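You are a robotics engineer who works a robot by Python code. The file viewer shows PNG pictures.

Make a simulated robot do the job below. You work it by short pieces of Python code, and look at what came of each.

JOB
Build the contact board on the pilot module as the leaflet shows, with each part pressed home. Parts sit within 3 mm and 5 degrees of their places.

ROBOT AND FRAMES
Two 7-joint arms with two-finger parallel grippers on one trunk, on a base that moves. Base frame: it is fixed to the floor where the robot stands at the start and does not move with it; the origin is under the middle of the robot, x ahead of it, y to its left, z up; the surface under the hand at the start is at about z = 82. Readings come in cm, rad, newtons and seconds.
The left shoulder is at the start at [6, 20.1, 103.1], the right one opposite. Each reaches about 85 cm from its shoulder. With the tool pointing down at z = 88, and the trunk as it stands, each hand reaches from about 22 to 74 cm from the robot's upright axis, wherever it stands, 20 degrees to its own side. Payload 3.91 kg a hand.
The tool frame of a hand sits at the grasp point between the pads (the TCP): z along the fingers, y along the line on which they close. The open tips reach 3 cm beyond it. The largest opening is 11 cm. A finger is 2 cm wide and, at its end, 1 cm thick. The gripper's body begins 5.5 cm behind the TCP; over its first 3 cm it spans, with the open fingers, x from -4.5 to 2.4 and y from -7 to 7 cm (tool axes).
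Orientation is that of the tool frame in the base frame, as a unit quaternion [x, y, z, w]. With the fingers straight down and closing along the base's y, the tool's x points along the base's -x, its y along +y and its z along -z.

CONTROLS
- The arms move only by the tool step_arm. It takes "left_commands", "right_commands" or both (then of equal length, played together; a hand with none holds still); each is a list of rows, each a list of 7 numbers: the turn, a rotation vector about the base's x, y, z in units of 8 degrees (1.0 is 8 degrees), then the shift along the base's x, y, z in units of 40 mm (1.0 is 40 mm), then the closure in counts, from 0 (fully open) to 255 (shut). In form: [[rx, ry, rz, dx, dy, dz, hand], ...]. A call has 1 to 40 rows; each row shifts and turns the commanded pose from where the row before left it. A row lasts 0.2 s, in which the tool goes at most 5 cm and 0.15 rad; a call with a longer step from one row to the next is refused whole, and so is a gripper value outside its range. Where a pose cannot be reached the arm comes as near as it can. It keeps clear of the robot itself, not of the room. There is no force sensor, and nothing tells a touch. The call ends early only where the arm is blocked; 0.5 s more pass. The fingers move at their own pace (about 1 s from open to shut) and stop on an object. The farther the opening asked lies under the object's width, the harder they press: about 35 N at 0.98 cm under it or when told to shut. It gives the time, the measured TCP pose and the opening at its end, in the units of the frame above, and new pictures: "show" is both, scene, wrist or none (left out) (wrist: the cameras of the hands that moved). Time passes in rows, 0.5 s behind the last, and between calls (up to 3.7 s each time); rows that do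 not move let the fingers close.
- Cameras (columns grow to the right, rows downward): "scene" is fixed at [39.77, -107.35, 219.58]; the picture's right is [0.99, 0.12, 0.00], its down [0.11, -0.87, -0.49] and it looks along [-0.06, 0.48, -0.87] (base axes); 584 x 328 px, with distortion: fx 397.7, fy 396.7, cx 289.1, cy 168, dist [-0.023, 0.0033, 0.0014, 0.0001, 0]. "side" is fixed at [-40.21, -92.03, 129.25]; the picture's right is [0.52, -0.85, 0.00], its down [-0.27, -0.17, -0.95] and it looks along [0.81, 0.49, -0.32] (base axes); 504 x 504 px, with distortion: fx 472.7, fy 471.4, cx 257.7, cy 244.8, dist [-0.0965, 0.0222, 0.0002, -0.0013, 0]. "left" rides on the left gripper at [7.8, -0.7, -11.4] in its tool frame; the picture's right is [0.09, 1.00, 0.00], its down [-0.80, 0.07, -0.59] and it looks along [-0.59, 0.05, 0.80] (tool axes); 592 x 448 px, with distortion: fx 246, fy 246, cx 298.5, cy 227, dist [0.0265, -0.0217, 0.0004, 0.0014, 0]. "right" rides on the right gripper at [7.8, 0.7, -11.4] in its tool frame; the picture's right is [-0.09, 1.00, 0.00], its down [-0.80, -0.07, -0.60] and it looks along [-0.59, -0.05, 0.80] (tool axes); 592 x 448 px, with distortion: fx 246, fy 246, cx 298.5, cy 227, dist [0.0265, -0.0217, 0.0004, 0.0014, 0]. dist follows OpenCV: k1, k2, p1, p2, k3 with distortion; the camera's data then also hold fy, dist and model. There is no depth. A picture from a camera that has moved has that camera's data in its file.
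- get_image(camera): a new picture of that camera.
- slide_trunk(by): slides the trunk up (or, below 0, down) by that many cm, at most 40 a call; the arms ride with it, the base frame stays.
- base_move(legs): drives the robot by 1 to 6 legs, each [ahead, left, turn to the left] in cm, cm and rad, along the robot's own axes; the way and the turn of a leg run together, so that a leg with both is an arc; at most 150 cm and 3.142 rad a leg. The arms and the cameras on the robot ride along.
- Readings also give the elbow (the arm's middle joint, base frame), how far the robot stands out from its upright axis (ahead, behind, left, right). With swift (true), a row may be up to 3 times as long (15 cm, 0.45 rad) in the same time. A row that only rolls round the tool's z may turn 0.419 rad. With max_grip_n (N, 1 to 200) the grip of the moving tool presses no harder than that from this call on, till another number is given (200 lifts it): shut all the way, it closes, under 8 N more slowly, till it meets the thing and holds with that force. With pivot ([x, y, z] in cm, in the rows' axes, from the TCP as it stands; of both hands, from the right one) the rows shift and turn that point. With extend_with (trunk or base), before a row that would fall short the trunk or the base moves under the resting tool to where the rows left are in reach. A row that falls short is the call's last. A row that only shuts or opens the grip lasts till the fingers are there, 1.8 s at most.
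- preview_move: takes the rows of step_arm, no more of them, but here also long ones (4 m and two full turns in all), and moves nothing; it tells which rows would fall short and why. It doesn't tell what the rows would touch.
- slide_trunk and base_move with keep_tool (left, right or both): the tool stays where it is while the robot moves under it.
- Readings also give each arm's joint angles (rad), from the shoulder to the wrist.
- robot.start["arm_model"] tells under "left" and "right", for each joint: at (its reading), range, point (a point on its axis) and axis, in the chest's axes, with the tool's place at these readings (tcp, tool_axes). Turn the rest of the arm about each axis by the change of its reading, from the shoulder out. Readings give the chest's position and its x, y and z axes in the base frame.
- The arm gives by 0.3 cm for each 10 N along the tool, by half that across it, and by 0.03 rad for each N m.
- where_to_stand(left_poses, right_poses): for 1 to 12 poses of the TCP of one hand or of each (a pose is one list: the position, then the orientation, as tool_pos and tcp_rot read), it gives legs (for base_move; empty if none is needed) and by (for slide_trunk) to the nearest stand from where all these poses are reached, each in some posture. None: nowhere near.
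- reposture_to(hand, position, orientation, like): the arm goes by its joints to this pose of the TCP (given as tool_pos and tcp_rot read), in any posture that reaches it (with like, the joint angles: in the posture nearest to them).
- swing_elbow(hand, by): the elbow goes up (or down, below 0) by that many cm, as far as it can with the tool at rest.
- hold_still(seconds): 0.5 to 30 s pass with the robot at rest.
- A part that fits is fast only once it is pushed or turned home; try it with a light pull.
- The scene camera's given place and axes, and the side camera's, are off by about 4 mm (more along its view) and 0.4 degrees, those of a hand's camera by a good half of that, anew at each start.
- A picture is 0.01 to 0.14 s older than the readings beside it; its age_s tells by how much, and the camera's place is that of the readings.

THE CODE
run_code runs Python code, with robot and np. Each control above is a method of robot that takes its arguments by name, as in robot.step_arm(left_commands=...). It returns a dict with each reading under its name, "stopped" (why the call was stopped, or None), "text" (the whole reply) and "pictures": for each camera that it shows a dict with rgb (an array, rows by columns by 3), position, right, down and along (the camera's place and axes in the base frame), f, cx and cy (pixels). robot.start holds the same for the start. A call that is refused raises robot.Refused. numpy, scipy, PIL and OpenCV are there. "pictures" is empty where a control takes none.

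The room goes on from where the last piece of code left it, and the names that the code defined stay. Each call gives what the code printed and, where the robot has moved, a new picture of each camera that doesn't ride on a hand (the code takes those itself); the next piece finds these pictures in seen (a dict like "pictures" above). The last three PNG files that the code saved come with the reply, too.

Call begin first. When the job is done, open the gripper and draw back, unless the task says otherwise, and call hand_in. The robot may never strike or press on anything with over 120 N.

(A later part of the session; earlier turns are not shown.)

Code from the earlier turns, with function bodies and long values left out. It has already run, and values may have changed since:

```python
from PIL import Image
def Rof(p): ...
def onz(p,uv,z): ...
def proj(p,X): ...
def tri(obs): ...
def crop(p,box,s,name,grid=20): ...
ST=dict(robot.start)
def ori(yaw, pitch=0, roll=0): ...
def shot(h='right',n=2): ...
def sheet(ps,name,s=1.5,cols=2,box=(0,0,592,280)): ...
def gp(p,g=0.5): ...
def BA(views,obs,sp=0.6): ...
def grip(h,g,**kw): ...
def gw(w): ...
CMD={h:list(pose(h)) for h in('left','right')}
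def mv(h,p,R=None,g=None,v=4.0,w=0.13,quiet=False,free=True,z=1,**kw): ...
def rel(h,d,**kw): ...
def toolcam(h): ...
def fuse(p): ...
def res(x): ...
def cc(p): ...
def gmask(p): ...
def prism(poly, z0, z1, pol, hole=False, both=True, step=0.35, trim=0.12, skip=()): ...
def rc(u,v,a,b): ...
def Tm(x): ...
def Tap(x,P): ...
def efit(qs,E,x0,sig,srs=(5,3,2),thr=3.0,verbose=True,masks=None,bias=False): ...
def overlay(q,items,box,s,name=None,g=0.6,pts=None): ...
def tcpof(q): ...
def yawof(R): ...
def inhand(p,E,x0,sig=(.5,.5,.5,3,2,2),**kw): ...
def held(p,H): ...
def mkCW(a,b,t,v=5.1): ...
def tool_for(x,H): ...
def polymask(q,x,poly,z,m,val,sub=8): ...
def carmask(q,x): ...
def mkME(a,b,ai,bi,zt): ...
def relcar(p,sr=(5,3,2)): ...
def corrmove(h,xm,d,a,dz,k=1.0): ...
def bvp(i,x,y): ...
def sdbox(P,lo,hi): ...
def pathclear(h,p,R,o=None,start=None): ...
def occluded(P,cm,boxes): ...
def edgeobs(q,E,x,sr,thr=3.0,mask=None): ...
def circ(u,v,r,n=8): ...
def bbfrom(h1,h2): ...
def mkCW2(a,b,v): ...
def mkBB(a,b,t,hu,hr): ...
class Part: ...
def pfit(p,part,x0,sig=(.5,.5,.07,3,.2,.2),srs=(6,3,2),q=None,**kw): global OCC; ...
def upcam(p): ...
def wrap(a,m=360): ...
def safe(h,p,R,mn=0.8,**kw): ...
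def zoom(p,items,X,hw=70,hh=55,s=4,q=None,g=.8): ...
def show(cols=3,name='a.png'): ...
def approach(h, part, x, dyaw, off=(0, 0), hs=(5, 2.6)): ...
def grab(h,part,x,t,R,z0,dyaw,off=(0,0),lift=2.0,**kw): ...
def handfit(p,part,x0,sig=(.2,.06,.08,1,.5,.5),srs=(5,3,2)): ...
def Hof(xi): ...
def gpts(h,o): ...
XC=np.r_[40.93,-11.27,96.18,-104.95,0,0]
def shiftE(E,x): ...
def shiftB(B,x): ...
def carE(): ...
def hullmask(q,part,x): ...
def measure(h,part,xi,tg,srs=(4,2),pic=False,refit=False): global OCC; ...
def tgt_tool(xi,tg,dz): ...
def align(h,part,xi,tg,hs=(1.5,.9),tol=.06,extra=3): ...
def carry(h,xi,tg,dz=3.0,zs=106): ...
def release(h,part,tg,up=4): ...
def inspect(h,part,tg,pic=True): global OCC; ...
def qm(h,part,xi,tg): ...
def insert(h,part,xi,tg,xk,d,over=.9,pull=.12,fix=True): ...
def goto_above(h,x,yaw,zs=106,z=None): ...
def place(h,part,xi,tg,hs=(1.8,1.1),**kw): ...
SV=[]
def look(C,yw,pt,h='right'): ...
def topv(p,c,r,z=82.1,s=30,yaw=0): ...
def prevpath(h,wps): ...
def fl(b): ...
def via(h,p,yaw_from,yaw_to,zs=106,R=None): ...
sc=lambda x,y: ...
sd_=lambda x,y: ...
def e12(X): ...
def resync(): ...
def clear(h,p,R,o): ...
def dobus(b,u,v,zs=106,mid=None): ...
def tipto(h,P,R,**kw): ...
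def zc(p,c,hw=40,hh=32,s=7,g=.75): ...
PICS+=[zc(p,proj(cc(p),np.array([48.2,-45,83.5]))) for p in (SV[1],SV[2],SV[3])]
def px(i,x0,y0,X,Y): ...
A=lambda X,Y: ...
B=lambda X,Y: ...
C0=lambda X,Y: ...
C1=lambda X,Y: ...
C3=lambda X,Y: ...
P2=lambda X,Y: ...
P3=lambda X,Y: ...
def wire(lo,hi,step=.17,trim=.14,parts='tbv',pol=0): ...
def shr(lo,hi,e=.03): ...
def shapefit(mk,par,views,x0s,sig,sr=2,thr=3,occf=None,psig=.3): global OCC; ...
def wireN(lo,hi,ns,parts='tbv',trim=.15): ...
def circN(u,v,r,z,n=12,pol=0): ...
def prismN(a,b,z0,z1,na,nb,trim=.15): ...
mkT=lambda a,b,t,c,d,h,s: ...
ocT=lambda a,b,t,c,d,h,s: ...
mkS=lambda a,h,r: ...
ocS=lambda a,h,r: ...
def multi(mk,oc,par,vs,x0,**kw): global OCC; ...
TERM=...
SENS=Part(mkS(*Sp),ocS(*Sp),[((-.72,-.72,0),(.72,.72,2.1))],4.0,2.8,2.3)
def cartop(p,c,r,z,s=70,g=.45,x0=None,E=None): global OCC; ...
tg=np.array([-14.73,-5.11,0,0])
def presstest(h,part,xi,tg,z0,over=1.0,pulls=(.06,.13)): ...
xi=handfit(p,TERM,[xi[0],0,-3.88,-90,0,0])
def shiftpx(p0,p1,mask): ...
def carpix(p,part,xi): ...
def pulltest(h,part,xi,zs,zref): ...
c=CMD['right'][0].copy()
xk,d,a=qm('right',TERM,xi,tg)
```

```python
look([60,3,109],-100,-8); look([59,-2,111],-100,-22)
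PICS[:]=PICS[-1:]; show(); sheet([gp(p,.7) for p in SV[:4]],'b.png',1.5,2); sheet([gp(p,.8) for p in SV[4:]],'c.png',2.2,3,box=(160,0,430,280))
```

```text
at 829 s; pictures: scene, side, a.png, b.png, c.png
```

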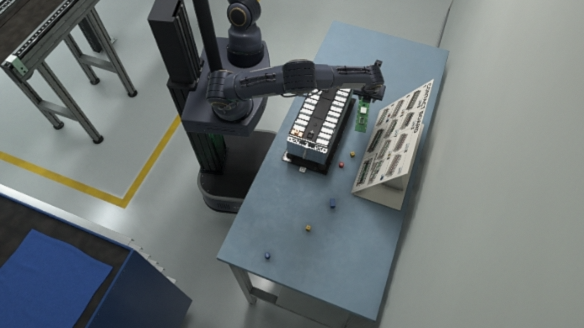

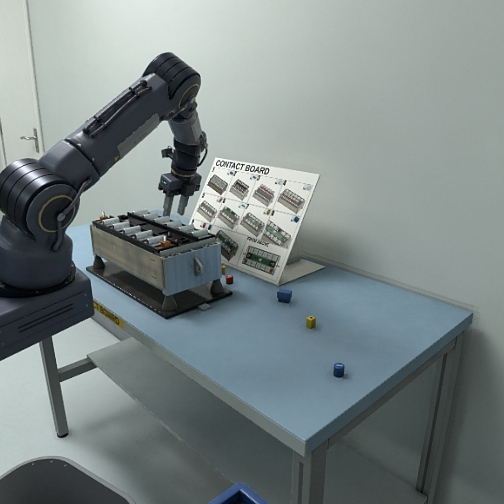

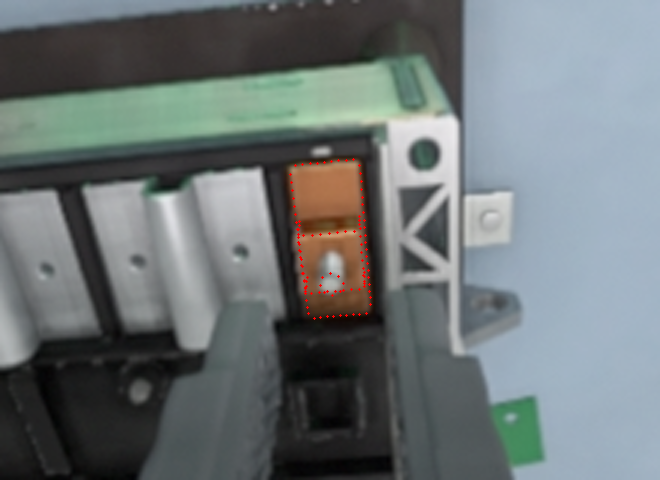

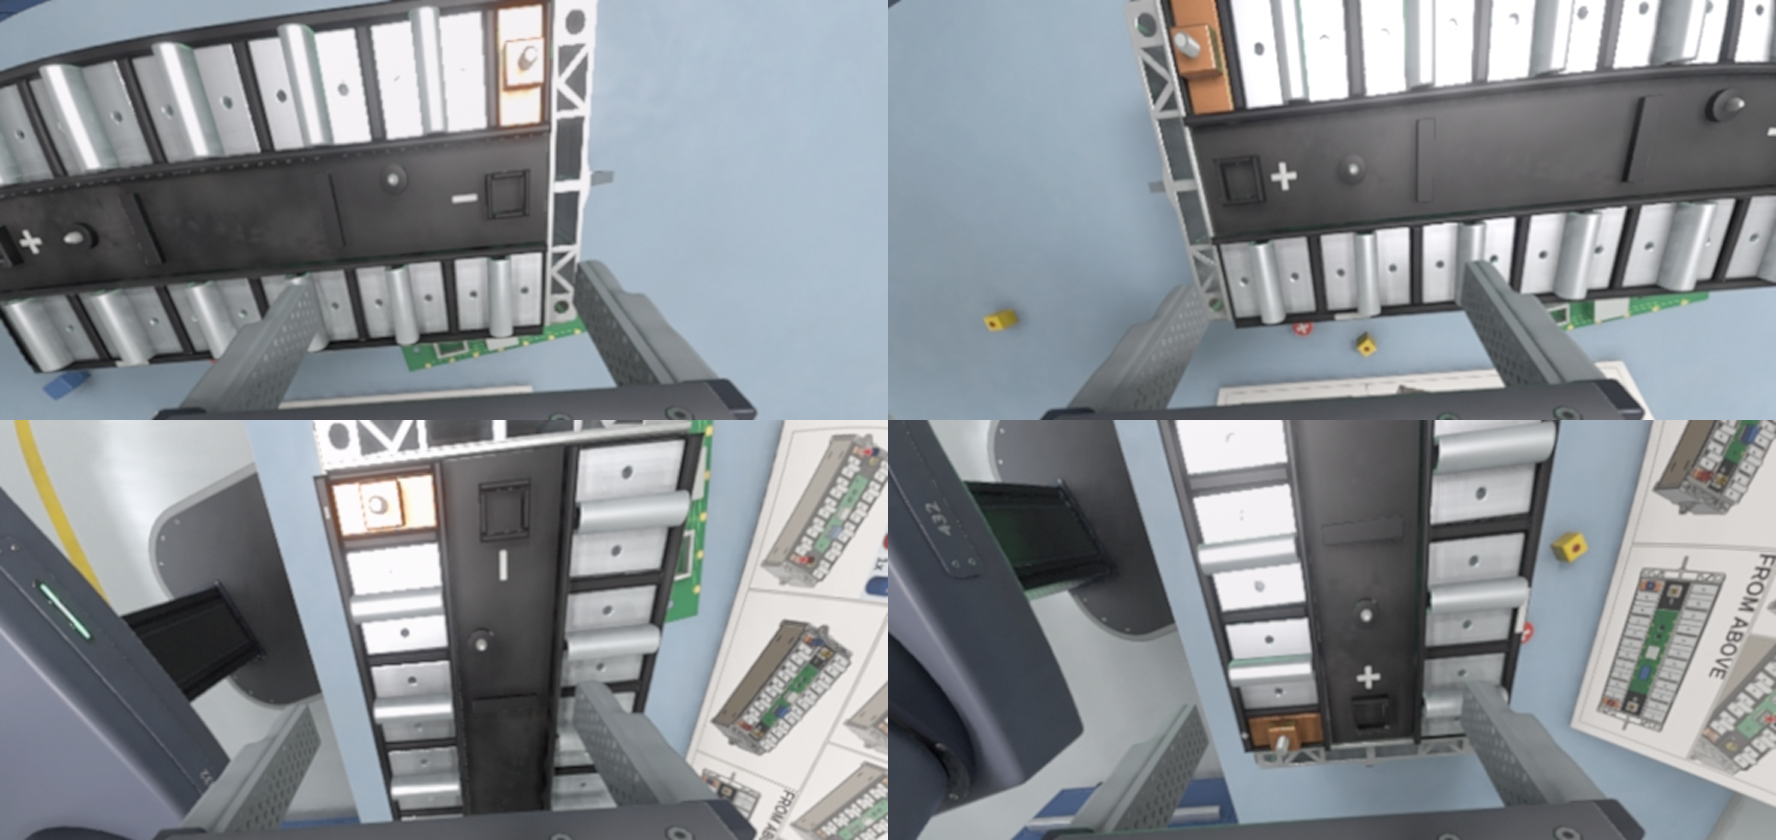

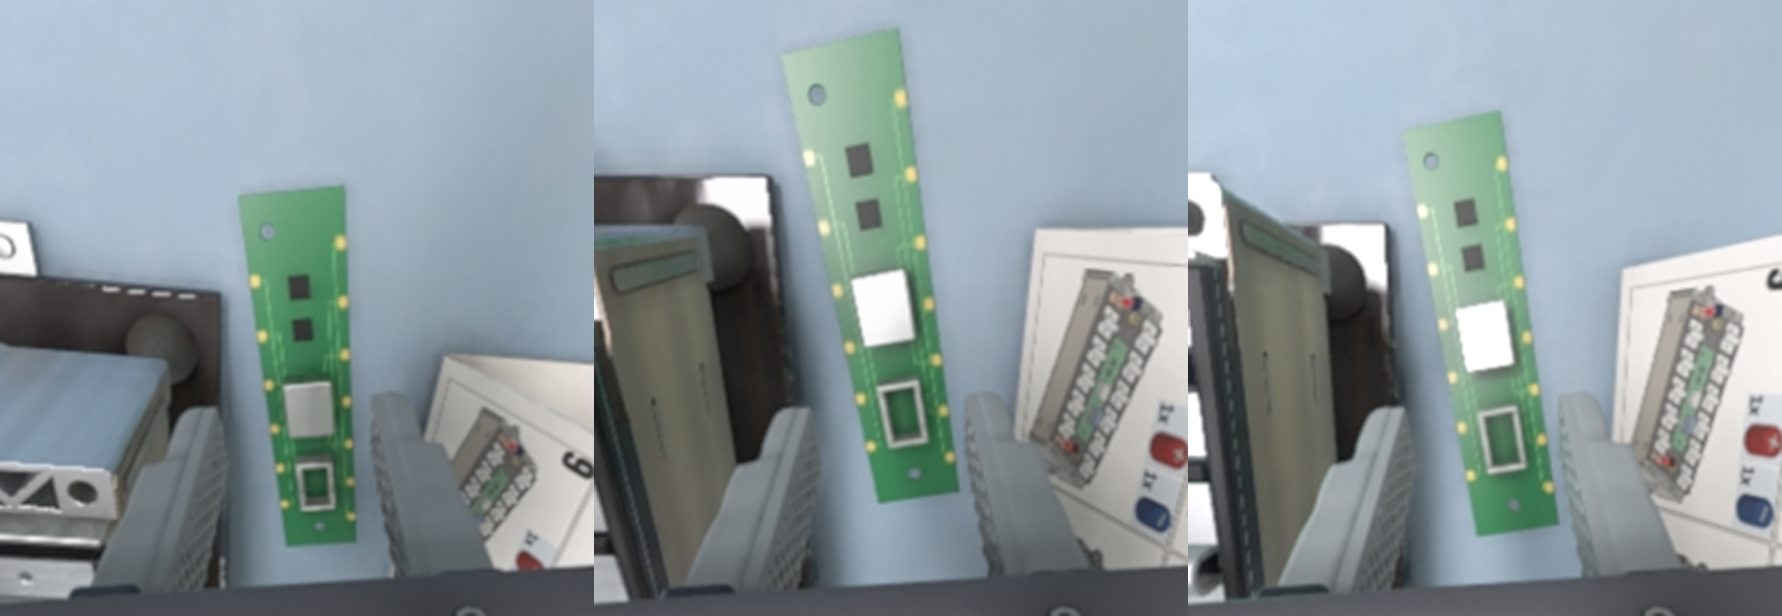

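```python
def sh(E,u,v): E=np.array(E,float); E[:,0]+=u;E[:,1]+=v; return list(E)
def mkP(a,b,t,hu,hv,hr,hu2,ca,cb,ch,su,sa,sb,sz,w):
    E=prismN(a,b,0,t,50,12)+circN(-hu,hv,hr,t,10)+circN(hu2,0,hr,t,10)+wireN((-ca,-cb,t),(ca,cb,ch),(12,10,3),'t')
    E+=sh(wireN((-sa,-sb,t),(sa,sb,sz),(12,8,3),'t'),su,0)+sh(wireN((-sa+w,-sb+w,t),(sa-w,sb-w,sz),(10,6,3),'t'),su,0)
    return E
def ocP(a,b,t,hu,hv,hr,hu2,ca,cb,ch,su,sa,sb,sz,w): return [shr((-ca,-cb,0),(ca,cb,ch)),shr((su-sa,-sb,0),(su+sa,sb,sz))]
pcb=np.array([58.25,-0.8,82,-94.7,0,0])
def cp(i,X,Y): return (i,np.array([160+(X-594*i)/2.2-.5,Y/2.2-.5]))
ob={'can1':[cp(0,286,384),cp(1,853,276),cp(2,1455,308)],'can3':[cp(0,333,435),cp(1,915,339),cp(2,1514,365)],'so1':[cp(0,297,462),cp(1,877,385),cp(2,1478,411)],'so3':[cp(0,333,508),cp(1,929,441),cp(2,1526,469)],
'hA':[cp(0,267,232),cp(1,817,94),cp(2,1431,161)],'hB':[cp(0,319,526),cp(1,914,473),cp(2,1514,505)],'c1':[cp(0,238,196),cp(1,782,54),cp(2,1402,130)],'c3':[cp(0,356,542),cp(1,959,491),cp(2,1559,525)]}
Q,_=BA(SV[4:],ob)
cen=(Q['c1']+Q['c3'])/2; dd=Q['hB']-Q['hA']; yw=np.degrees(np.arctan2(dd[1],dd[0])-np.arctan2(1.2,17)); pcb=np.r_[cen[:2],82,yw,0,0]; print(pcb)
for k,X in Q.items(): print(k,Tm(pcb).inv().apply(X-pcb[:3]))
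```

```text
rms 0.33346330707609445
[ 58.24   -0.815  82.    -95.169   0.      0.   ]
can1 [-1.842 -1.076  1.633]
can3 [1.2   1.173 1.711]
so1 [ 3.141 -0.964  1.064]
so3 [6.441 0.996 1.142]
hA [-8.488 -1.202  0.363]
hB [ 8.481 -0.004  0.256]
c1 [-9.961 -2.26   0.325]
c3 [9.961 2.26  0.295]
at 829 s; pictures: none, as the robot has not moved
```

```python
def mkP(a,b,t,hu,hv,hr,hu2,cu,ca,cb,ch,su,sa,sb,sz,w):
    E=prismN(a,b,0,t,50,12)+circN(-hu,hv,hr,t,10)+circN(hu2,0,hr,t,10)+sh(wireN((-ca,-cb,t),(ca,cb,ch),(12,10,3),'t'),cu,0)
    E+=sh(wireN((-sa,-sb,t),(sa,sb,sz),(12,8,3),'t'),su,0)+sh(wireN((-sa+w,-sb+w,t),(sa-w,sb-w,sz),(10,6,3),'t'),su,0)
    return E
def ocP(a,b,t,hu,hv,hr,hu2,cu,ca,cb,ch,su,sa,sb,sz,w): return [shr((cu-ca,-cb,0),(cu+ca,cb,ch)),shr((su-sa,-sb,0),(su+sa,sb,sz))]
PV=SV[4:]; qs=[cc(p) for p in PV]
par0=[10,2.25,.16,8.5,-1.2,.29,8.5,-.3,1.5,1.12,1.5,4.8,1.65,1.0,.95,.25]
OCC=ocP(*par0); x0s=[efit([q],mkP(*par0),pcb,[.3,.3,.1,1,.2,.2],srs=(4,2)) for q in qs]
Pp,xs=shapefit(mkP,par0,qs,x0s,[.1,.1,.1,.3,.15,.15],occf=ocP,psig=.1)
PICS.clear()
for q,x in zip(qs,xs): PICS.append(zoom(None,[(mkP(*Pp),x,(255,0,0))],Tap(x,[2,0,0]),hw=50,hh=75,s=5,q=q))
show()
# carrier views: localise, then look at pins and sockets
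def carq(p):
    global OCC; q=cc(p); E,OCC=carE(); xk=efit([q],E,XC,[.12,.12,.1,.2,.15,.15],srs=(4,2),verbose=True,bias=True)
    R=Tm(xk); q=dict(q); q['position']=R.inv().apply(q['position']-xk[:3]); q['right'],q['down'],q['along']=Rof(q)@R.as_matrix(); return q
KQ=[carq(p) for p in SV[:4]]
PICS.clear()
def czoom(q,X,s=9,hw=22,g=.5,stretch=True):
    c=proj(q,np.array(X,float)); x0=int(c[0]-hw);y0=int(c[1]-hw); q2=gp(q,g)
    if stretch: q2['rgb']=np.clip((q2['rgb'].astype(float)-50)*1.6,0,255).astype('u1')
    crop(q2,(x0,y0,x0+2*hw,y0+2*hw),s,'tmp_.jpg',10); print((x0,y0),end=' '); return np.array(Image.open('tmp_.jpg'))
for i,X in[(0,(-8.5,-1.2,.6)),(1,(-8.5,-1.2,.6)),(2,(-8.5,-1.2,.6)),(0,(8.5,0,.6)),(1,(8.5,0,.6)),(3,(8.5,0,.6)),(0,(-14.1,0,.4)),(2,(-14.1,0,.4)),(1,(14.1,0,.4)),(3,(14.1,0,.4))]: PICS.append(czoom(KQ[i],X,s=8,hw=24))
show(4,'b.png')
```

```text
fit [ 58.224  -0.832  82.216 -95.17   -0.034   0.222   0.   ] n 257 med px 0.30 in 0.91
fit [ 58.273  -0.815  82.211 -95.209  -0.02    0.337   0.   ] n 259 med px 0.33 in 0.84
fit [ 58.27   -0.83   82.087 -95.209  -0.016   0.071   0.   ] n 254 med px 0.31 in 0.90
par [10.036  2.299  0.002  8.456 -1.189  0.282  8.504 -0.322  1.478  1.167  1.415  4.78   1.63   1.029  1.035  0.303] rms 0.5221302353792954
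[[ 58.217  -0.874  82.206 -95.138  -0.094   0.14 ]
 [ 58.273  -0.824  82.225 -95.267   0.025   0.372]
 [ 58.269  -0.839  82.107 -95.265   0.085   0.182]]
fit [  40.945  -11.354   96.261 -104.921   -0.105   -0.253    0.086] n 709 med px 0.27 in 0.87
fit [  40.851  -11.207   96.203 -104.905    0.012   -0.013    0.033] n 526 med px 0.18 in 0.91
fit [  40.932  -11.294   96.2   -104.881    0.018   -0.225    0.151] n 508 med px 0.24 in 0.91
fit [  40.921  -11.23    96.286 -104.928   -0.068   -0.026    0.022] n 485 med px 0.25 in 0.89
(236, 95) (538, 45) (296, 125) (25, 134) (285, 88) (294, 105) (314, 105) (311, 35) (209, 95) (297, 172)
at 829 s; pictures: a.png, b.png
```

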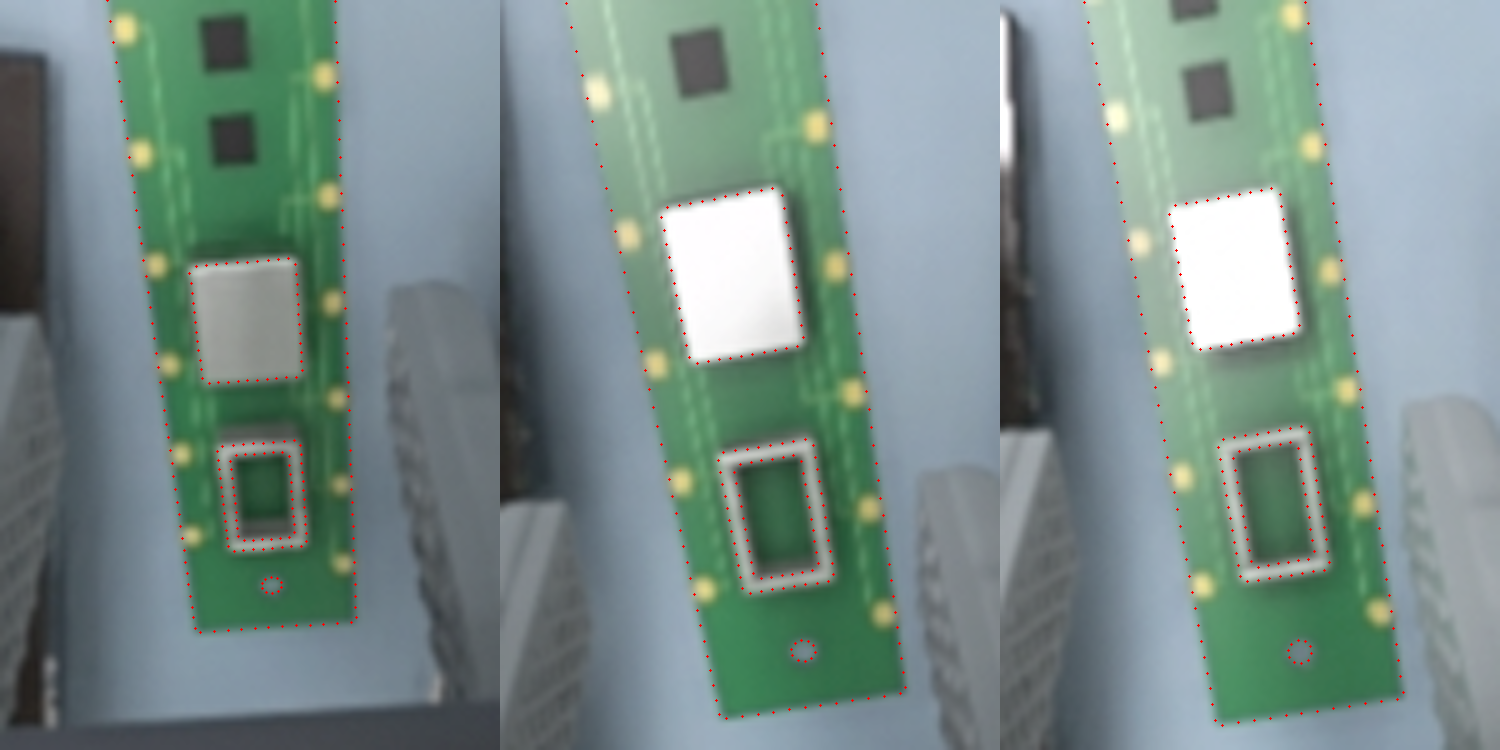

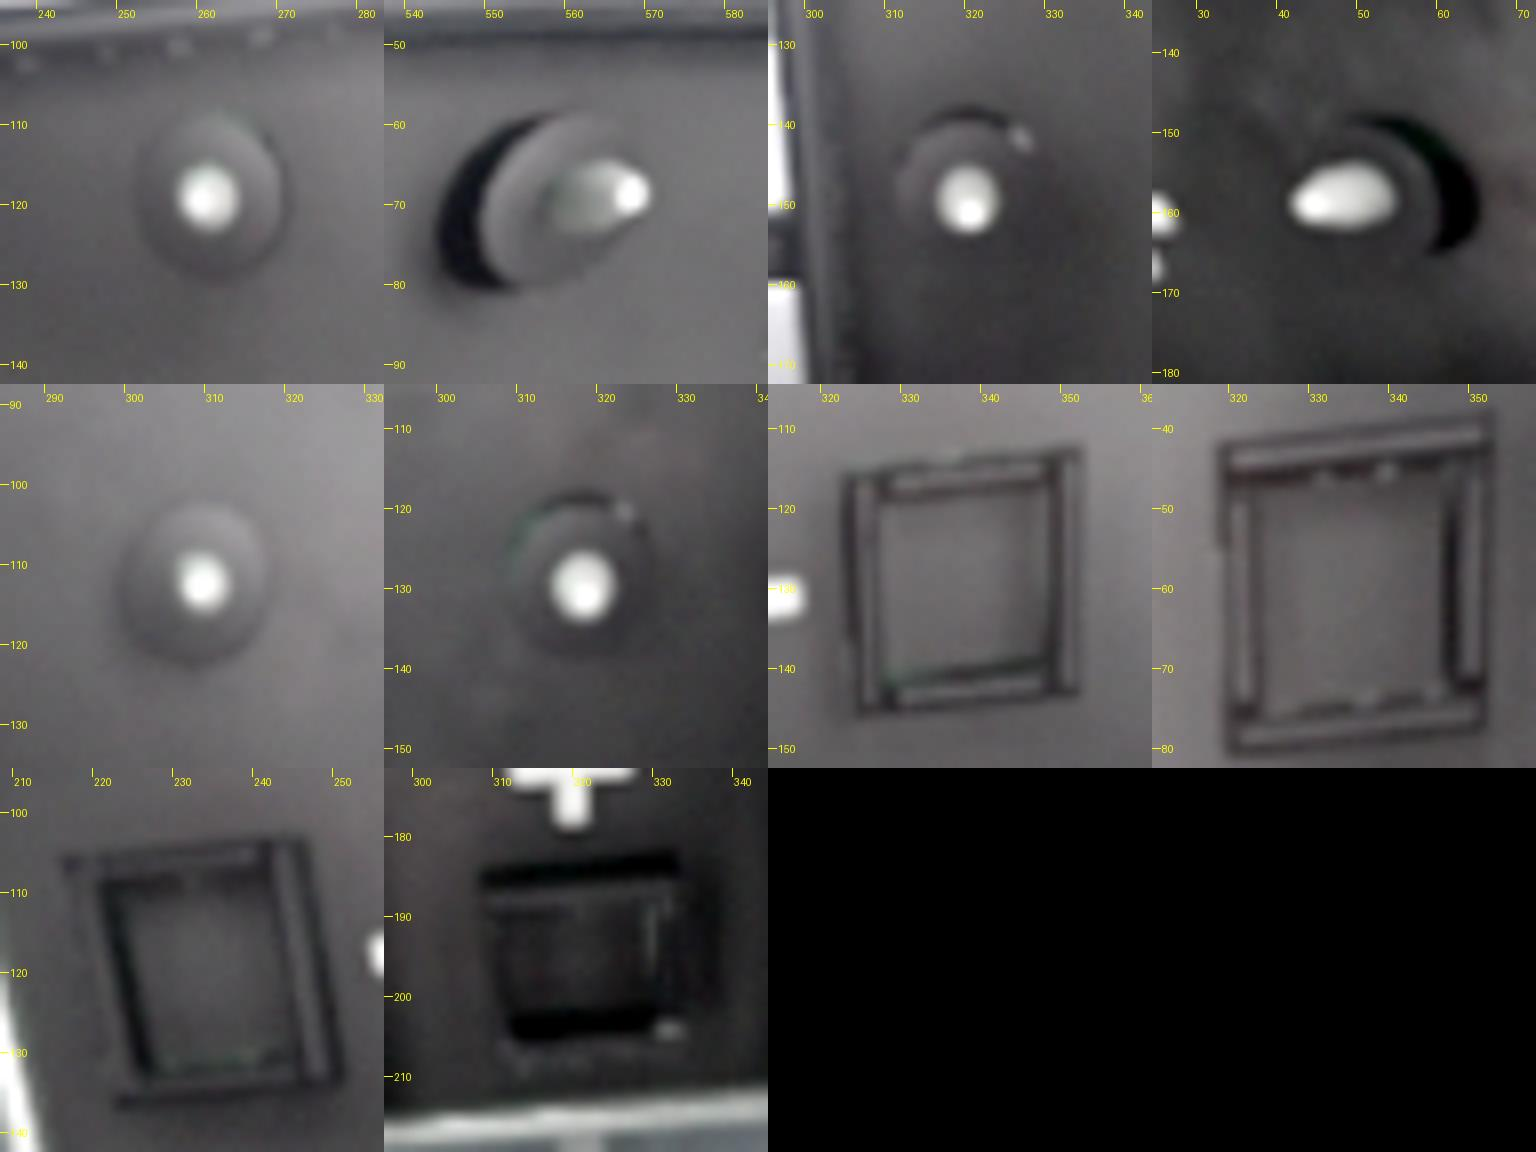

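```python
org=[(236,95),(538,45),(296,125),(25,134),(285,88),(294,105),(314,105),(311,35),(209,95),(297,172)]; vi=[0,1,2,0,1,3,0,2,1,3]
def kp(k,X,Y): return (KQ[vi[k]],np.array([org[k][0]+(X-384*(k%4))/8-.5,org[k][1]+(Y-384*(k//4))/8-.5]))
print('tipA',tri([kp(0,206,199),kp(1,632,193),kp(2,971,211)]))
print('tipB',tri([kp(3,1310,205),kp(4,203,585),kp(5,585,594)]))
print('bossA',tri([kp(0,210,200),kp(1,560,203),kp(2,966,192)]))
print('bossB',tri([kp(3,1372,195),kp(4,197,583),kp(5,582,578)]))
for z in(.5,.7):
    for k,pts in[(6,[(850,472),(1082,447),(1080,695),(857,717)]),(7,[(1218,443),(1496,412),(1486,728),(1226,756)]),(8,[(62,857),(306,836),(345,1083),(114,1108)])]:
        P=np.array([onz(*kp(k,*u),z) for u in pts]); print(z,k,P.mean(0),P[:,:2].max(0)-P[:,:2].min(0))
Pp=[10.02,2.28,.16,8.48,-1.19,.28,8.5,-.32,1.48,1.16,1.56,4.78,1.63,1.03,1.19,.3]
PCB=Part(mkP(*Pp),ocP(*Pp),[((-10.05,-2.3,0),(10.05,2.3,.2)),((-1.85,-1.2,0),(6.45,1.2,1.6))],3.35,4.2,3.9)
pcb=np.array([58.25,-.84,82,-95.2,0,0]); g_=Tap(pcb,[-.32,0,0])
print([clear('right',np.r_[g_[:2],z],ori(pcb[3]-90),4.2) for z in(85.35,88,91,95)])
safe('right',[52,-6,107],ori(-90),quiet=True)
via('right',np.array([46,-10]),-90,40,zs=107); via('right',g_,40,174.8,zs=107)
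a=approach('right',PCB,pcb,-90,off=(-.32,0),hs=(5,2.2)); PICS[:]=[zoom(shot(),[(PCB.E,a[0],(255,0,0))],a[0][:3],hw=190,hh=70,s=3.5)]; show(); print(ST['right_elbow'],ST['right_joint angles'])
```

```text
tipA (array([-8.566, -1.216,  1.003]), [array([-0.3,  0.4]), array([ 0.1, -0.4]), array([-0.1, -0.3])])
tipB (array([ 8.492, -0.017,  1.072]), [array([0.1, 0.2]), array([ 0. , -0.4]), array([0.2, 0.1])])
bossA (array([-8.531, -1.198,  0.344]), [array([0.1, 0.2]), array([ 0.1, -0.5]), array([0.2, 0.1])])
bossB (array([ 8.515, -0.001,  0.378]), [array([ 0. , -0.2]), array([ 0.2, -0.1]), array([0.2, 0.3])])
0.5 6 [-14.085  -0.012   0.5  ] [2.101 2.128]
0.5 7 [-14.068   0.012   0.5  ] [2.097 2.165]
0.5 8 [14.032  0.025  0.5  ] [2.232 2.122]
0.7 6 [-14.059  -0.031   0.7  ] [2.079 2.106]
0.7 7 [-14.067  -0.012   0.7  ] [2.075 2.142]
0.7 8 [13.98   0.021  0.7  ] [2.209 2.101]
[(0.9, 2.2, 18.7), (0.9, 3.5, 18.7), (1.2, 5.0, 18.7), (2.2, 7.1, 18.7)]
Traceback (most recent call last):
  File "code82", line 15, in <module>
    safe('right',[52,-6,107],ori(-90),quiet=True)
    ~~~~^^^^^^^^^^^^^^^^^^^^^^^^^^^^^^^^^^^^^^^^^
  File "code30", line 30, in safe
    if c.min()<mn: raise Exception('clearance %s'%c)
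                   ^^^^^^^^^^^^^^^^^^^^^^^^^^^^^^^^^
Exception: clearance [ 0.7  8.5 22.4]
at 829 s; pictures: none, as the robot has not moved
```

```python
rel('right',[0,0,107-CMD['right'][0][2]],quiet=True)
safe('right',[52,-6,107],ori(-90),quiet=True)
via('right',np.array([46,-10]),-90,40,zs=107); via('right',g_,40,174.8,zs=107)
PICS.clear()
a=approach('right',PCB,pcb,-90,off=(-.32,0),hs=(5,2.2)); PICS[:]=[zoom(shot(),[(PCB.E,a[0],(255,0,0))],a[0][:3],hw=190,hh=70,s=3.5)]; show(); print(ST['right_elbow'],ST['right_joint angles'])
```

```text
fit [ 58.349  -0.828  82.058 -94.804  -0.14    0.071  -0.   ] n 246 med px 0.35 in 0.85
   tcp in part [-0.497 -0.227  8.244] dyaw -0.41
fit [ 58.354  -0.878  82.099 -95.215  -0.293   0.241   0.   ] n 219 med px 0.21 in 0.88
   tcp in part [-0.27   0.065  5.493] dyaw 0.50
[39.11, -23.88, 116.12] [0.084, 1.408, 0.859, 1.08, -1.279, 1.318, -2.176]
at 845 s; pictures: scene, side, a.png
```

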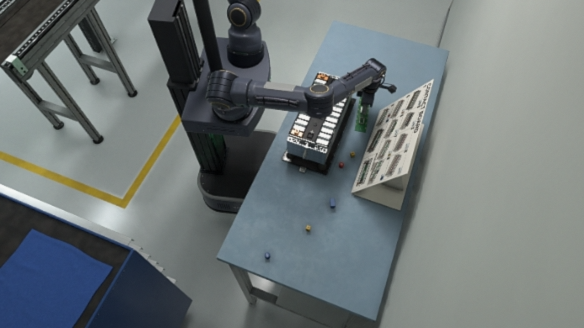

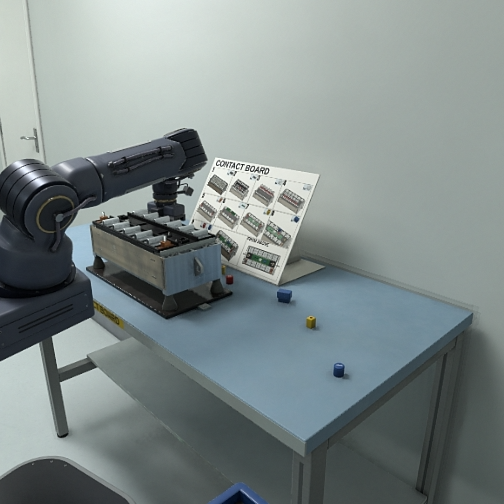

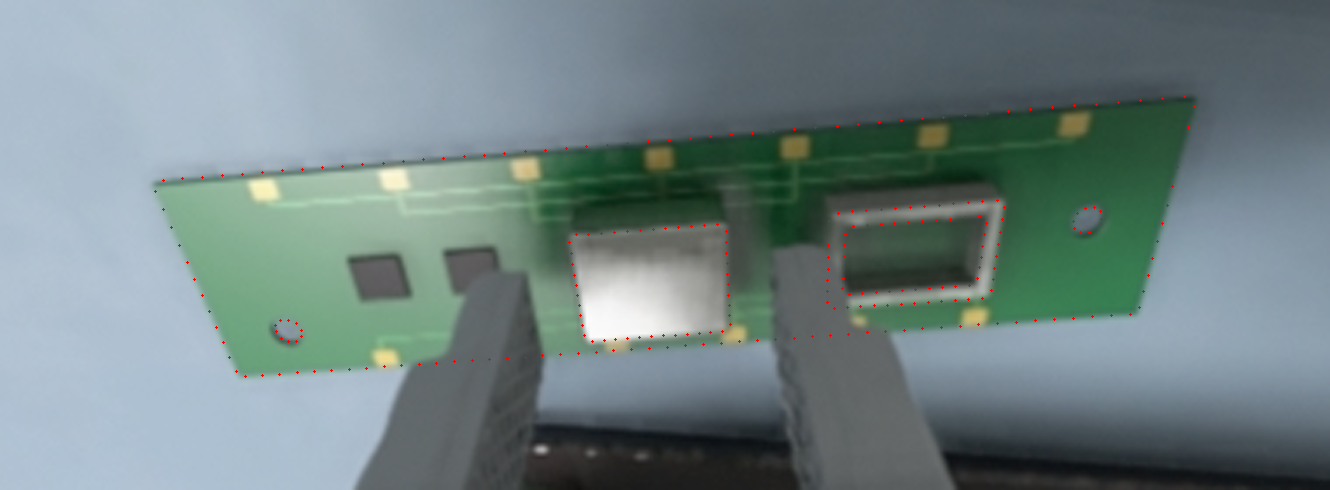

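```python
PCB.gz=3.45
xi=grab('right',PCB,*a,-90,off=(-.32,0)); PICS.clear(); print(ST['right_elbow'])
xi=handfit(shot(),PCB,xi,sig=(.2,.15,.15,1,1.5,1.5)); PICS.clear()
safe('right',np.r_[CMD['right'][0][:2],106],CMD['right'][1],v=2.5,quiet=True,free=False)
xi=handfit(shot(),PCB,xi,sig=(.2,.15,.15,1,1.5,1.5)); PICS.clear()
tg=np.array([0,0,.36,0]); carry('right',xi,tg,dz=3.2)
xk,d,a=measure('right',PCB,xi,tg,refit=True)
p=measure.p; E,_=carE(); overlay(cc(p),[(E,xk,(0,255,0)),(PCB.E,held(p,Hof(xi)),(255,0,0))],(40,0,552,280),3,'a.png',g=.7);
```

```text
at [58.55 -0.72 85.31] cmd [58.401 -0.622 85.45 ]
   grip 2.86
   open 2.86
fit [ 0.082  0.292 -3.371 90.082 -0.336  0.104 -0.   ] n 206 med px 0.22 in 0.81
[39.3, -24.04, 116.04]
fit [ 0.082  0.293 -3.37  90.08  -0.363  0.11  -0.   ] n 206 med px 0.23 in 0.82
fit [ 0.086  0.29  -3.366 90.05  -0.715  0.03  -0.   ] n 208 med px 0.28 in 0.83
   in hand [ 0.064  0.289 -3.339 90.167 -0.492  0.121] n 209 inl 0.80
   off [0.081 0.051 3.124] ang [-0.16 -0.23 -0.31] | carrier [0.045 0.134 0.118 0.109] n 687 med 0.30 inl 0.80 cmdz 103.14 z 103.26
at 855 s; pictures: scene, side, a.png
```

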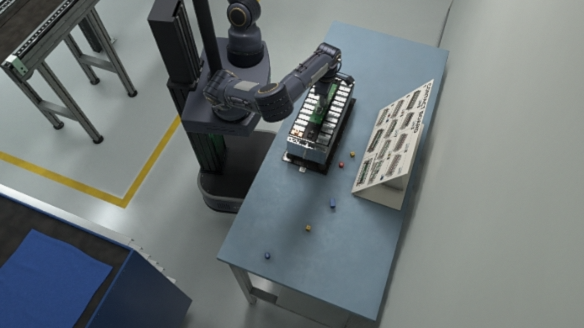

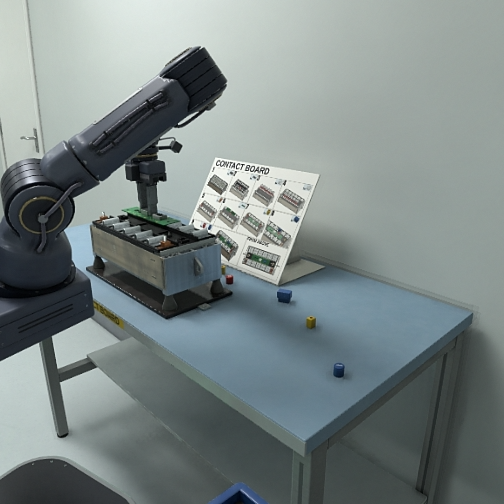

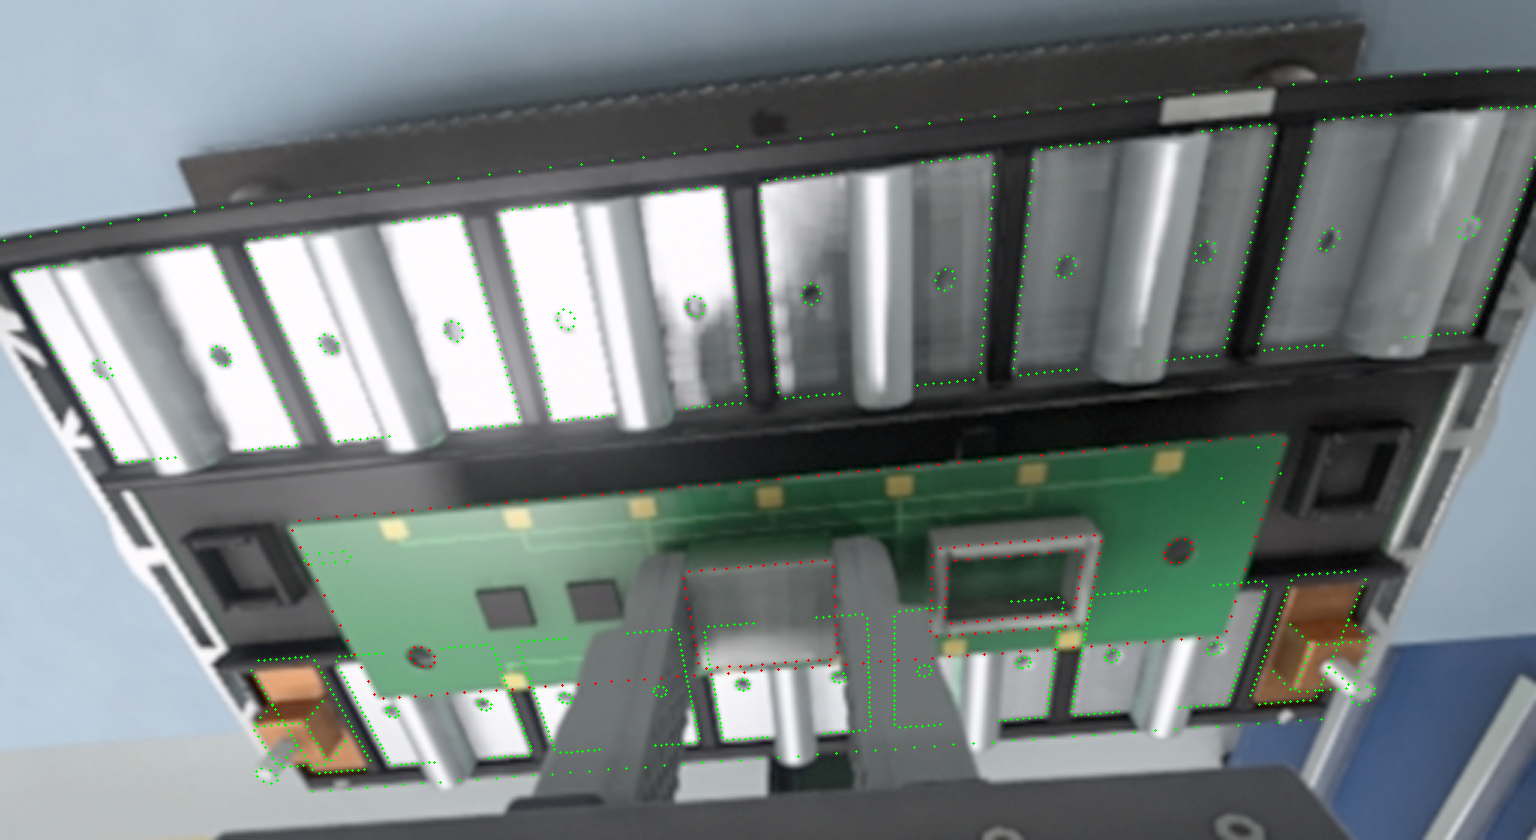

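```python
xk,d,a=align('right',PCB,xi,tg,hs=(1.8,1.05),tol=.05,extra=5); PICS.clear()
if max(abs(d[:2]))<.08 and abs(a[0])<.45:
    zs=CMD['right'][0][2]-d[2]; print('seat cmd',zs); c=CMD['right'][0].copy()
    for z in(.7,.45,.25,.1,-.05,-.25):
        c[2]=zs+z; mv('right',c,v=.2,free=False,quiet=True,z=2); xk,d,a=qm('right',PCB,xi,tg)
p=measure.p; overlay(cc(p),[],(40,100,552,280),3,'a.png',g=.7);
```

```text
in hand [ 0.066  0.289 -3.342 90.172 -0.477  0.113] n 208 inl 0.81
   off [0.077 0.053 3.129] ang [-0.15 -0.23 -0.32] | carrier [0.048 0.132 0.114 0.102] n 686 med 0.31 inl 0.81 cmdz 103.14 z 103.26
   off [-0.022  0.08   1.807] ang [-0.13 -0.2  -0.17] | carrier [-0.015  0.046  0.05   0.031] n 631 med 0.29 inl 0.80 cmdz 101.81 z 101.79
   off [ 0.039 -0.002  1.071] ang [-0.13 -0.19 -0.16] | carrier [-0.092  0.072  0.057  0.085] n 607 med 0.30 inl 0.79 cmdz 101.05 z 101.05
seat cmd 99.98045153986679
cmdz 100.68 off [-0.028  0.021  0.751] ang [-0.12 -0.19 -0.18]
cmdz 100.43 off [ 0.037 -0.02   0.442] ang [-0.12 -0.14 -0.17]
cmdz 100.23 off [0.073 0.018 0.268] ang [-0.08 -0.1  -0.12]
cmdz 100.08 off [0.008 0.066 0.081] ang [-0.13  0.04 -0.83]
cmdz 99.93 off [0.008 0.067 0.08 ] ang [-0.15  0.04 -0.73]
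cmdz 99.73 off [0.008 0.064 0.076] ang [-0.13 -0.01 -0.58]
at 866 s; pictures: scene, side, a.png
```

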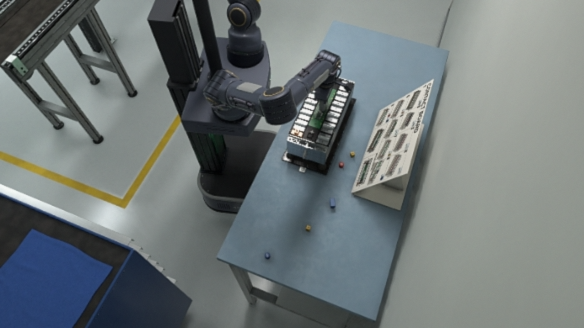

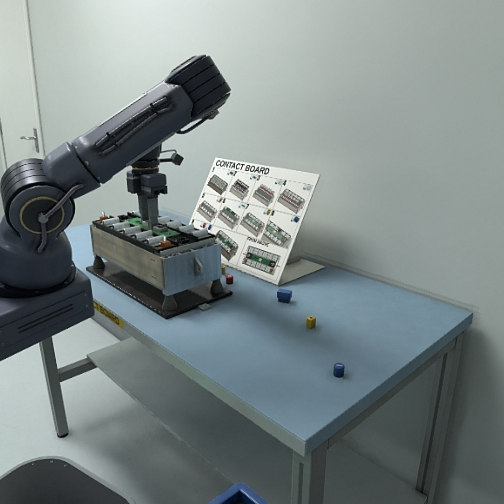

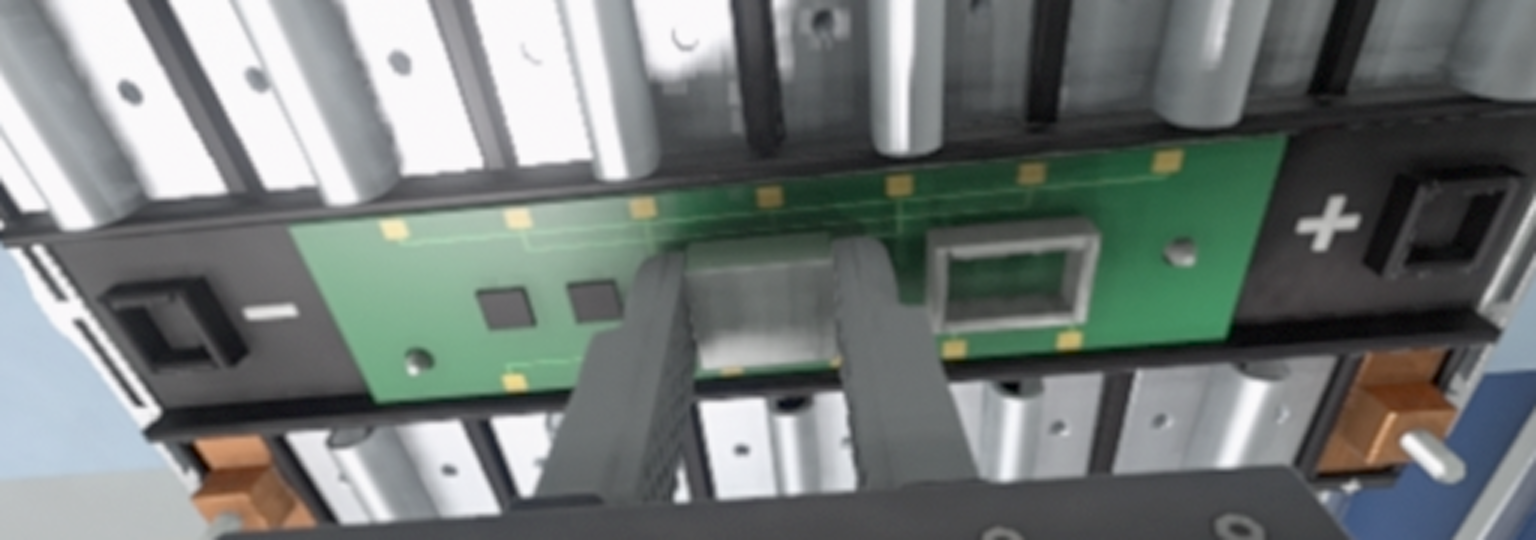

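```python
c[2]=99.3; mv('right',c,v=.2,free=False,quiet=True,z=2); xk,d,a=qm('right',PCB,xi,tg)
o=pulltest('right',PCB,xi,[100.06,100.12,100.18],99.9)
c[2]=99.96; mv('right',c,v=.2,free=False,quiet=True,z=2); xk,d,a=qm('right',PCB,xi,tg)
tg=np.array([0,0,.42,0])
if max(o)<.35: release('right',PCB,tg,up=5); inspect('right',PCB,tg); PICS.clear()
```

```text
cmdz 99.30 off [0.007 0.065 0.076] ang [-0.13 -0.03 -0.5 ]
   pull 100.06:0.47px 100.12:0.24px 100.18:0.44px
cmdz 99.96 off [0.011 0.067 0.079] ang [-0.12 -0.04 -0.45]
at 874 s; pictures: scene, side
```

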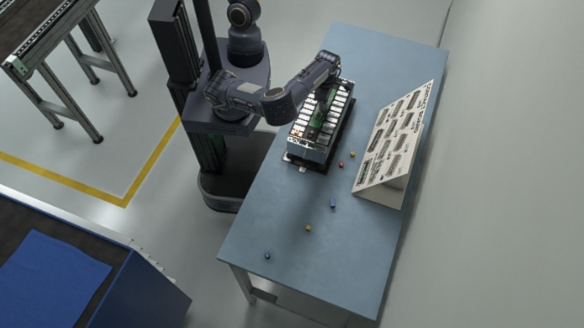

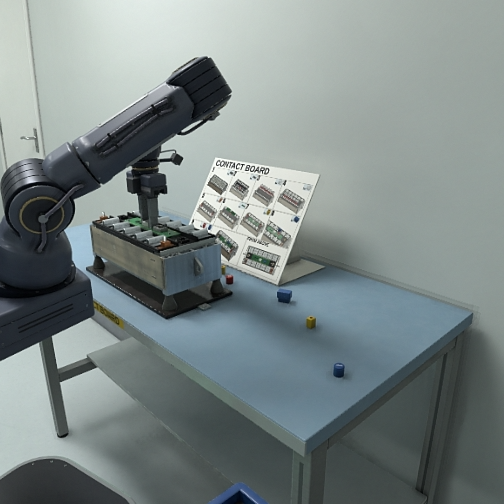

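```python
tg0=np.array([0,0,.36,0])
c[2]=100.18; mv('right',c,v=.2,free=False,quiet=True,z=2); xk,d1,a=qm('right',PCB,xi,tg0)
c[2]=99.96; mv('right',c,v=.2,free=False,quiet=True,z=2); xk,d,a=qm('right',PCB,xi,tg0)
if np.abs(d1-d).max()<.02: release('right',PCB,tg,up=5); inspect('right',PCB,tg); show()
```

```text
cmdz 100.18 off [0.01  0.067 0.077] ang [-0.14 -0.03 -0.38]
cmdz 99.96 off [0.01  0.068 0.078] ang [-0.11 -0.03 -0.35]
   placed off [-0.004  0.035  0.074] yaw 0.18 n 241 inl 0.85
at 880 s; pictures: scene, side, a.png
```

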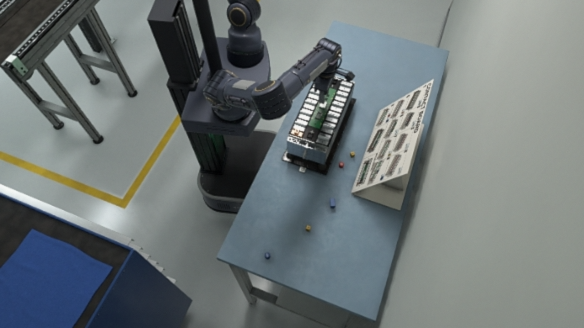

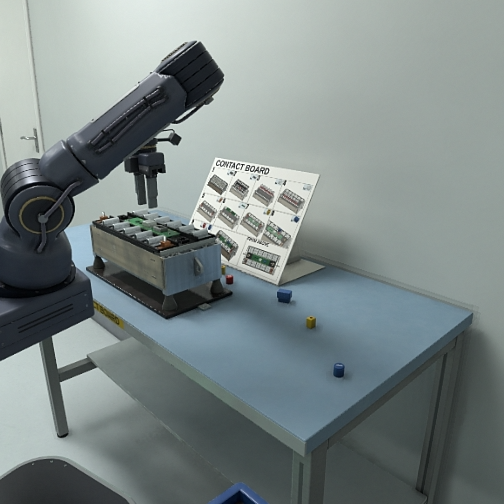

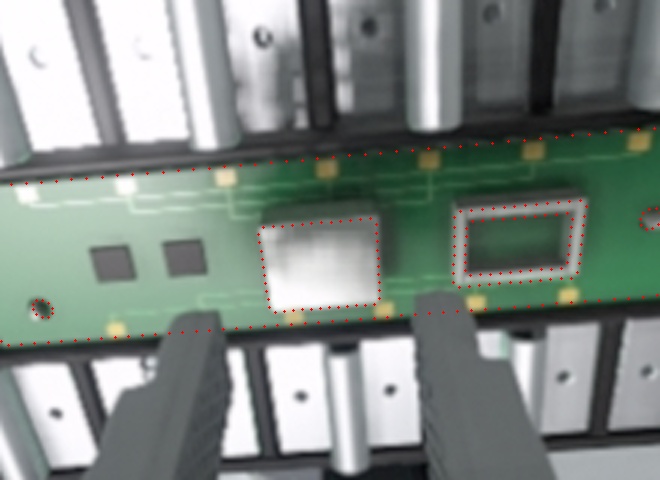

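```python
y1=np.array([54.7,-22.9,82,16.8,0,0]); SENS.gz=4.08
for yw in(16.8,106.8,196.8,-73.2): print(yw,[clear('right',np.r_[y1[:2],z],ori(yw),2.8) for z in(86.08,88,91,95)])
goto_above('right',y1,106.8)
a=approach('right',SENS,y1,90,hs=(4.5,2))
xi=grab('right',SENS,*a,90); print(ST['right_elbow']); show()
```

```text
16.8 [(-0.9, 2.3, 22.1), (-1.2, 3.2, 22.1), (1.8, 4.7, 22.1), (2.9, 6.8, 22.1)]
106.8 [(1.2, 1.9, 19.8), (1.2, 2.8, 19.8), (1.2, 4.3, 19.8), (1.8, 6.4, 19.8)]
196.8 [(2.6, 1.1, 17.0), (2.6, 2.1, 17.0), (2.6, 3.6, 17.0), (2.9, 5.6, 17.0)]
-73.2 [(-0.0, 1.9, 21.0), (-0.0, 2.8, 21.0), (1.2, 4.3, 21.0), (1.8, 6.4, 21.0)]
fit [ 54.584 -22.982  82.061  20.083  -0.08    0.02    0.   ] n 79 med px 0.20 in 0.85
   tcp in part [0.084 0.168 8.316] dyaw -3.30
fit [ 54.552 -23.006  82.084  20.599  -0.079  -0.031   0.   ] n 80 med px 0.21 in 0.93
   tcp in part [ 0.036 -0.097  5.99 ] dyaw -0.47
   at [ 54.63 -22.98  86.16] cmd [ 54.58  -22.982  86.08 ]
   grip 1.29
   open 1.29
fit [  0.026   0.032  -4.081 -90.2    -0.062  -0.039   0.   ] n 25 med px 0.18 in 0.80
[31.59, -39.36, 122.08]
at 889 s; pictures: scene, side, a.png
```

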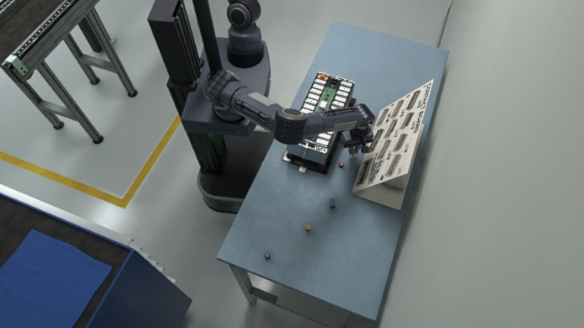

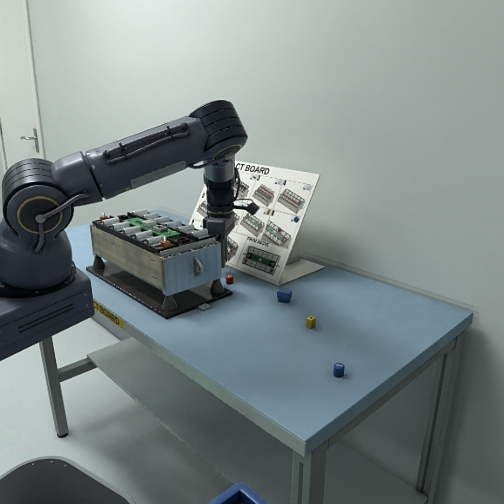

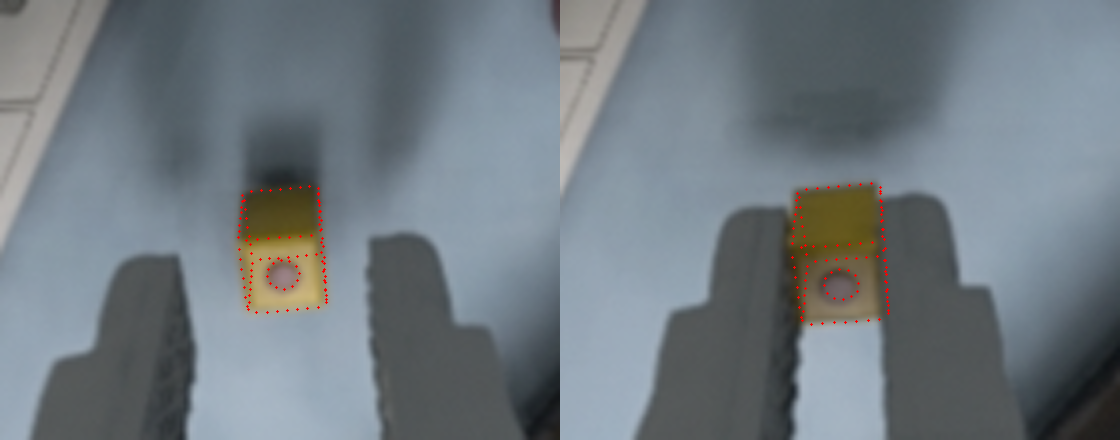

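```python
def lower(h,part,xi,tg,d,zl):
    zs=CMD[h][0][2]-d[2]; print('seat cmd %.2f'%zs); c=CMD[h][0].copy(); out=[]
    for z in zl:
        c[2]=zs+z; mv(h,c,v=.2,free=False,quiet=True,z=2); xk,d,a=qm(h,part,xi,tg); out.append(d)
        if d[2]-z>.3 and d[2]>.35: print('resisted early'); break
    return zs,np.array(out)
xi[1]=-.01; xi[3]=-90; xi[4:]=0; PICS.clear()
via('right',Tap(XC,[-14.05,0,0]),110,-15,zs=107)
tg=np.array([-14.06,0,0,0]); carry('right',xi,tg,dz=3.2,zs=107)
xk,d,a=align('right',SENS,xi,tg,hs=(1.9,1.15),tol=.05,extra=4)
if max(abs(d[:2]))<.08: zs,o=lower('right',SENS,xi,tg,d,(.75,.5,.3,.1,-.1,-.35))
measure('right',SENS,xi,tg,pic=True); show()
```

```text
in hand [ -0.007  -0.032  -4.08  -89.967  -0.391   0.067] n 23 inl 0.74
   off [-0.276 -0.062  3.211] ang [ 0.04 -0.03  0.16] | carrier [ 0.008 -0.046  0.064 -0.187] n 759 med 0.25 inl 0.80 cmdz 103.45 z 103.44
   off [ 0.04  -0.03   1.855] ang [ 0.04 -0.02  0.16] | carrier [-0.026 -0.064  0.102 -0.17 ] n 654 med 0.28 inl 0.81 cmdz 102.13 z 102.23
   off [ 0.055 -0.     1.163] ang [ 0.04 -0.05  0.15] | carrier [-0.004 -0.054  0.03  -0.176] n 603 med 0.31 inl 0.78 cmdz 101.43 z 101.44
   off [0.067 0.014 1.098] ang [ 0.05 -0.05  0.17] | carrier [-0.059 -0.056  0.12  -0.166] n 596 med 0.31 inl 0.81 cmdz 101.42 z 101.55
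   off [-0.013 -0.005  1.235] ang [ 0.04 -0.04  0.16] | carrier [-0.085 -0.053  0.081 -0.178] n 606 med 0.32 inl 0.78 cmdz 101.47 z 101.55
seat cmd 100.23
cmdz 100.98 off [0.017 0.044 0.731] ang [ 0.04 -0.12  0.05]
cmdz 100.73 off [0.048 0.004 0.519] ang [ 0.04 -0.1   0.04]
cmdz 100.53 off [ 0.053 -0.052  0.325] ang [ 0.04 -0.04  0.06]
cmdz 100.33 off [ 0.061 -0.025  0.084] ang [ 0.08  0.17 -0.46]
cmdz 100.13 off [ 0.     0.002 -0.114] ang [ 0.08  0.29 -0.17]
cmdz 99.88 off [-0.013  0.011 -0.118] ang [ 0.08  0.34 -0.22]
   off [-0.016  0.01  -0.113] ang [ 0.07  0.35 -0.23] | carrier [ 0.008 -0.116  0.112 -0.123] n 507 med 0.38 inl 0.79 cmdz 99.88 z 100.21
at 911 s; pictures: scene, side, a.png
```

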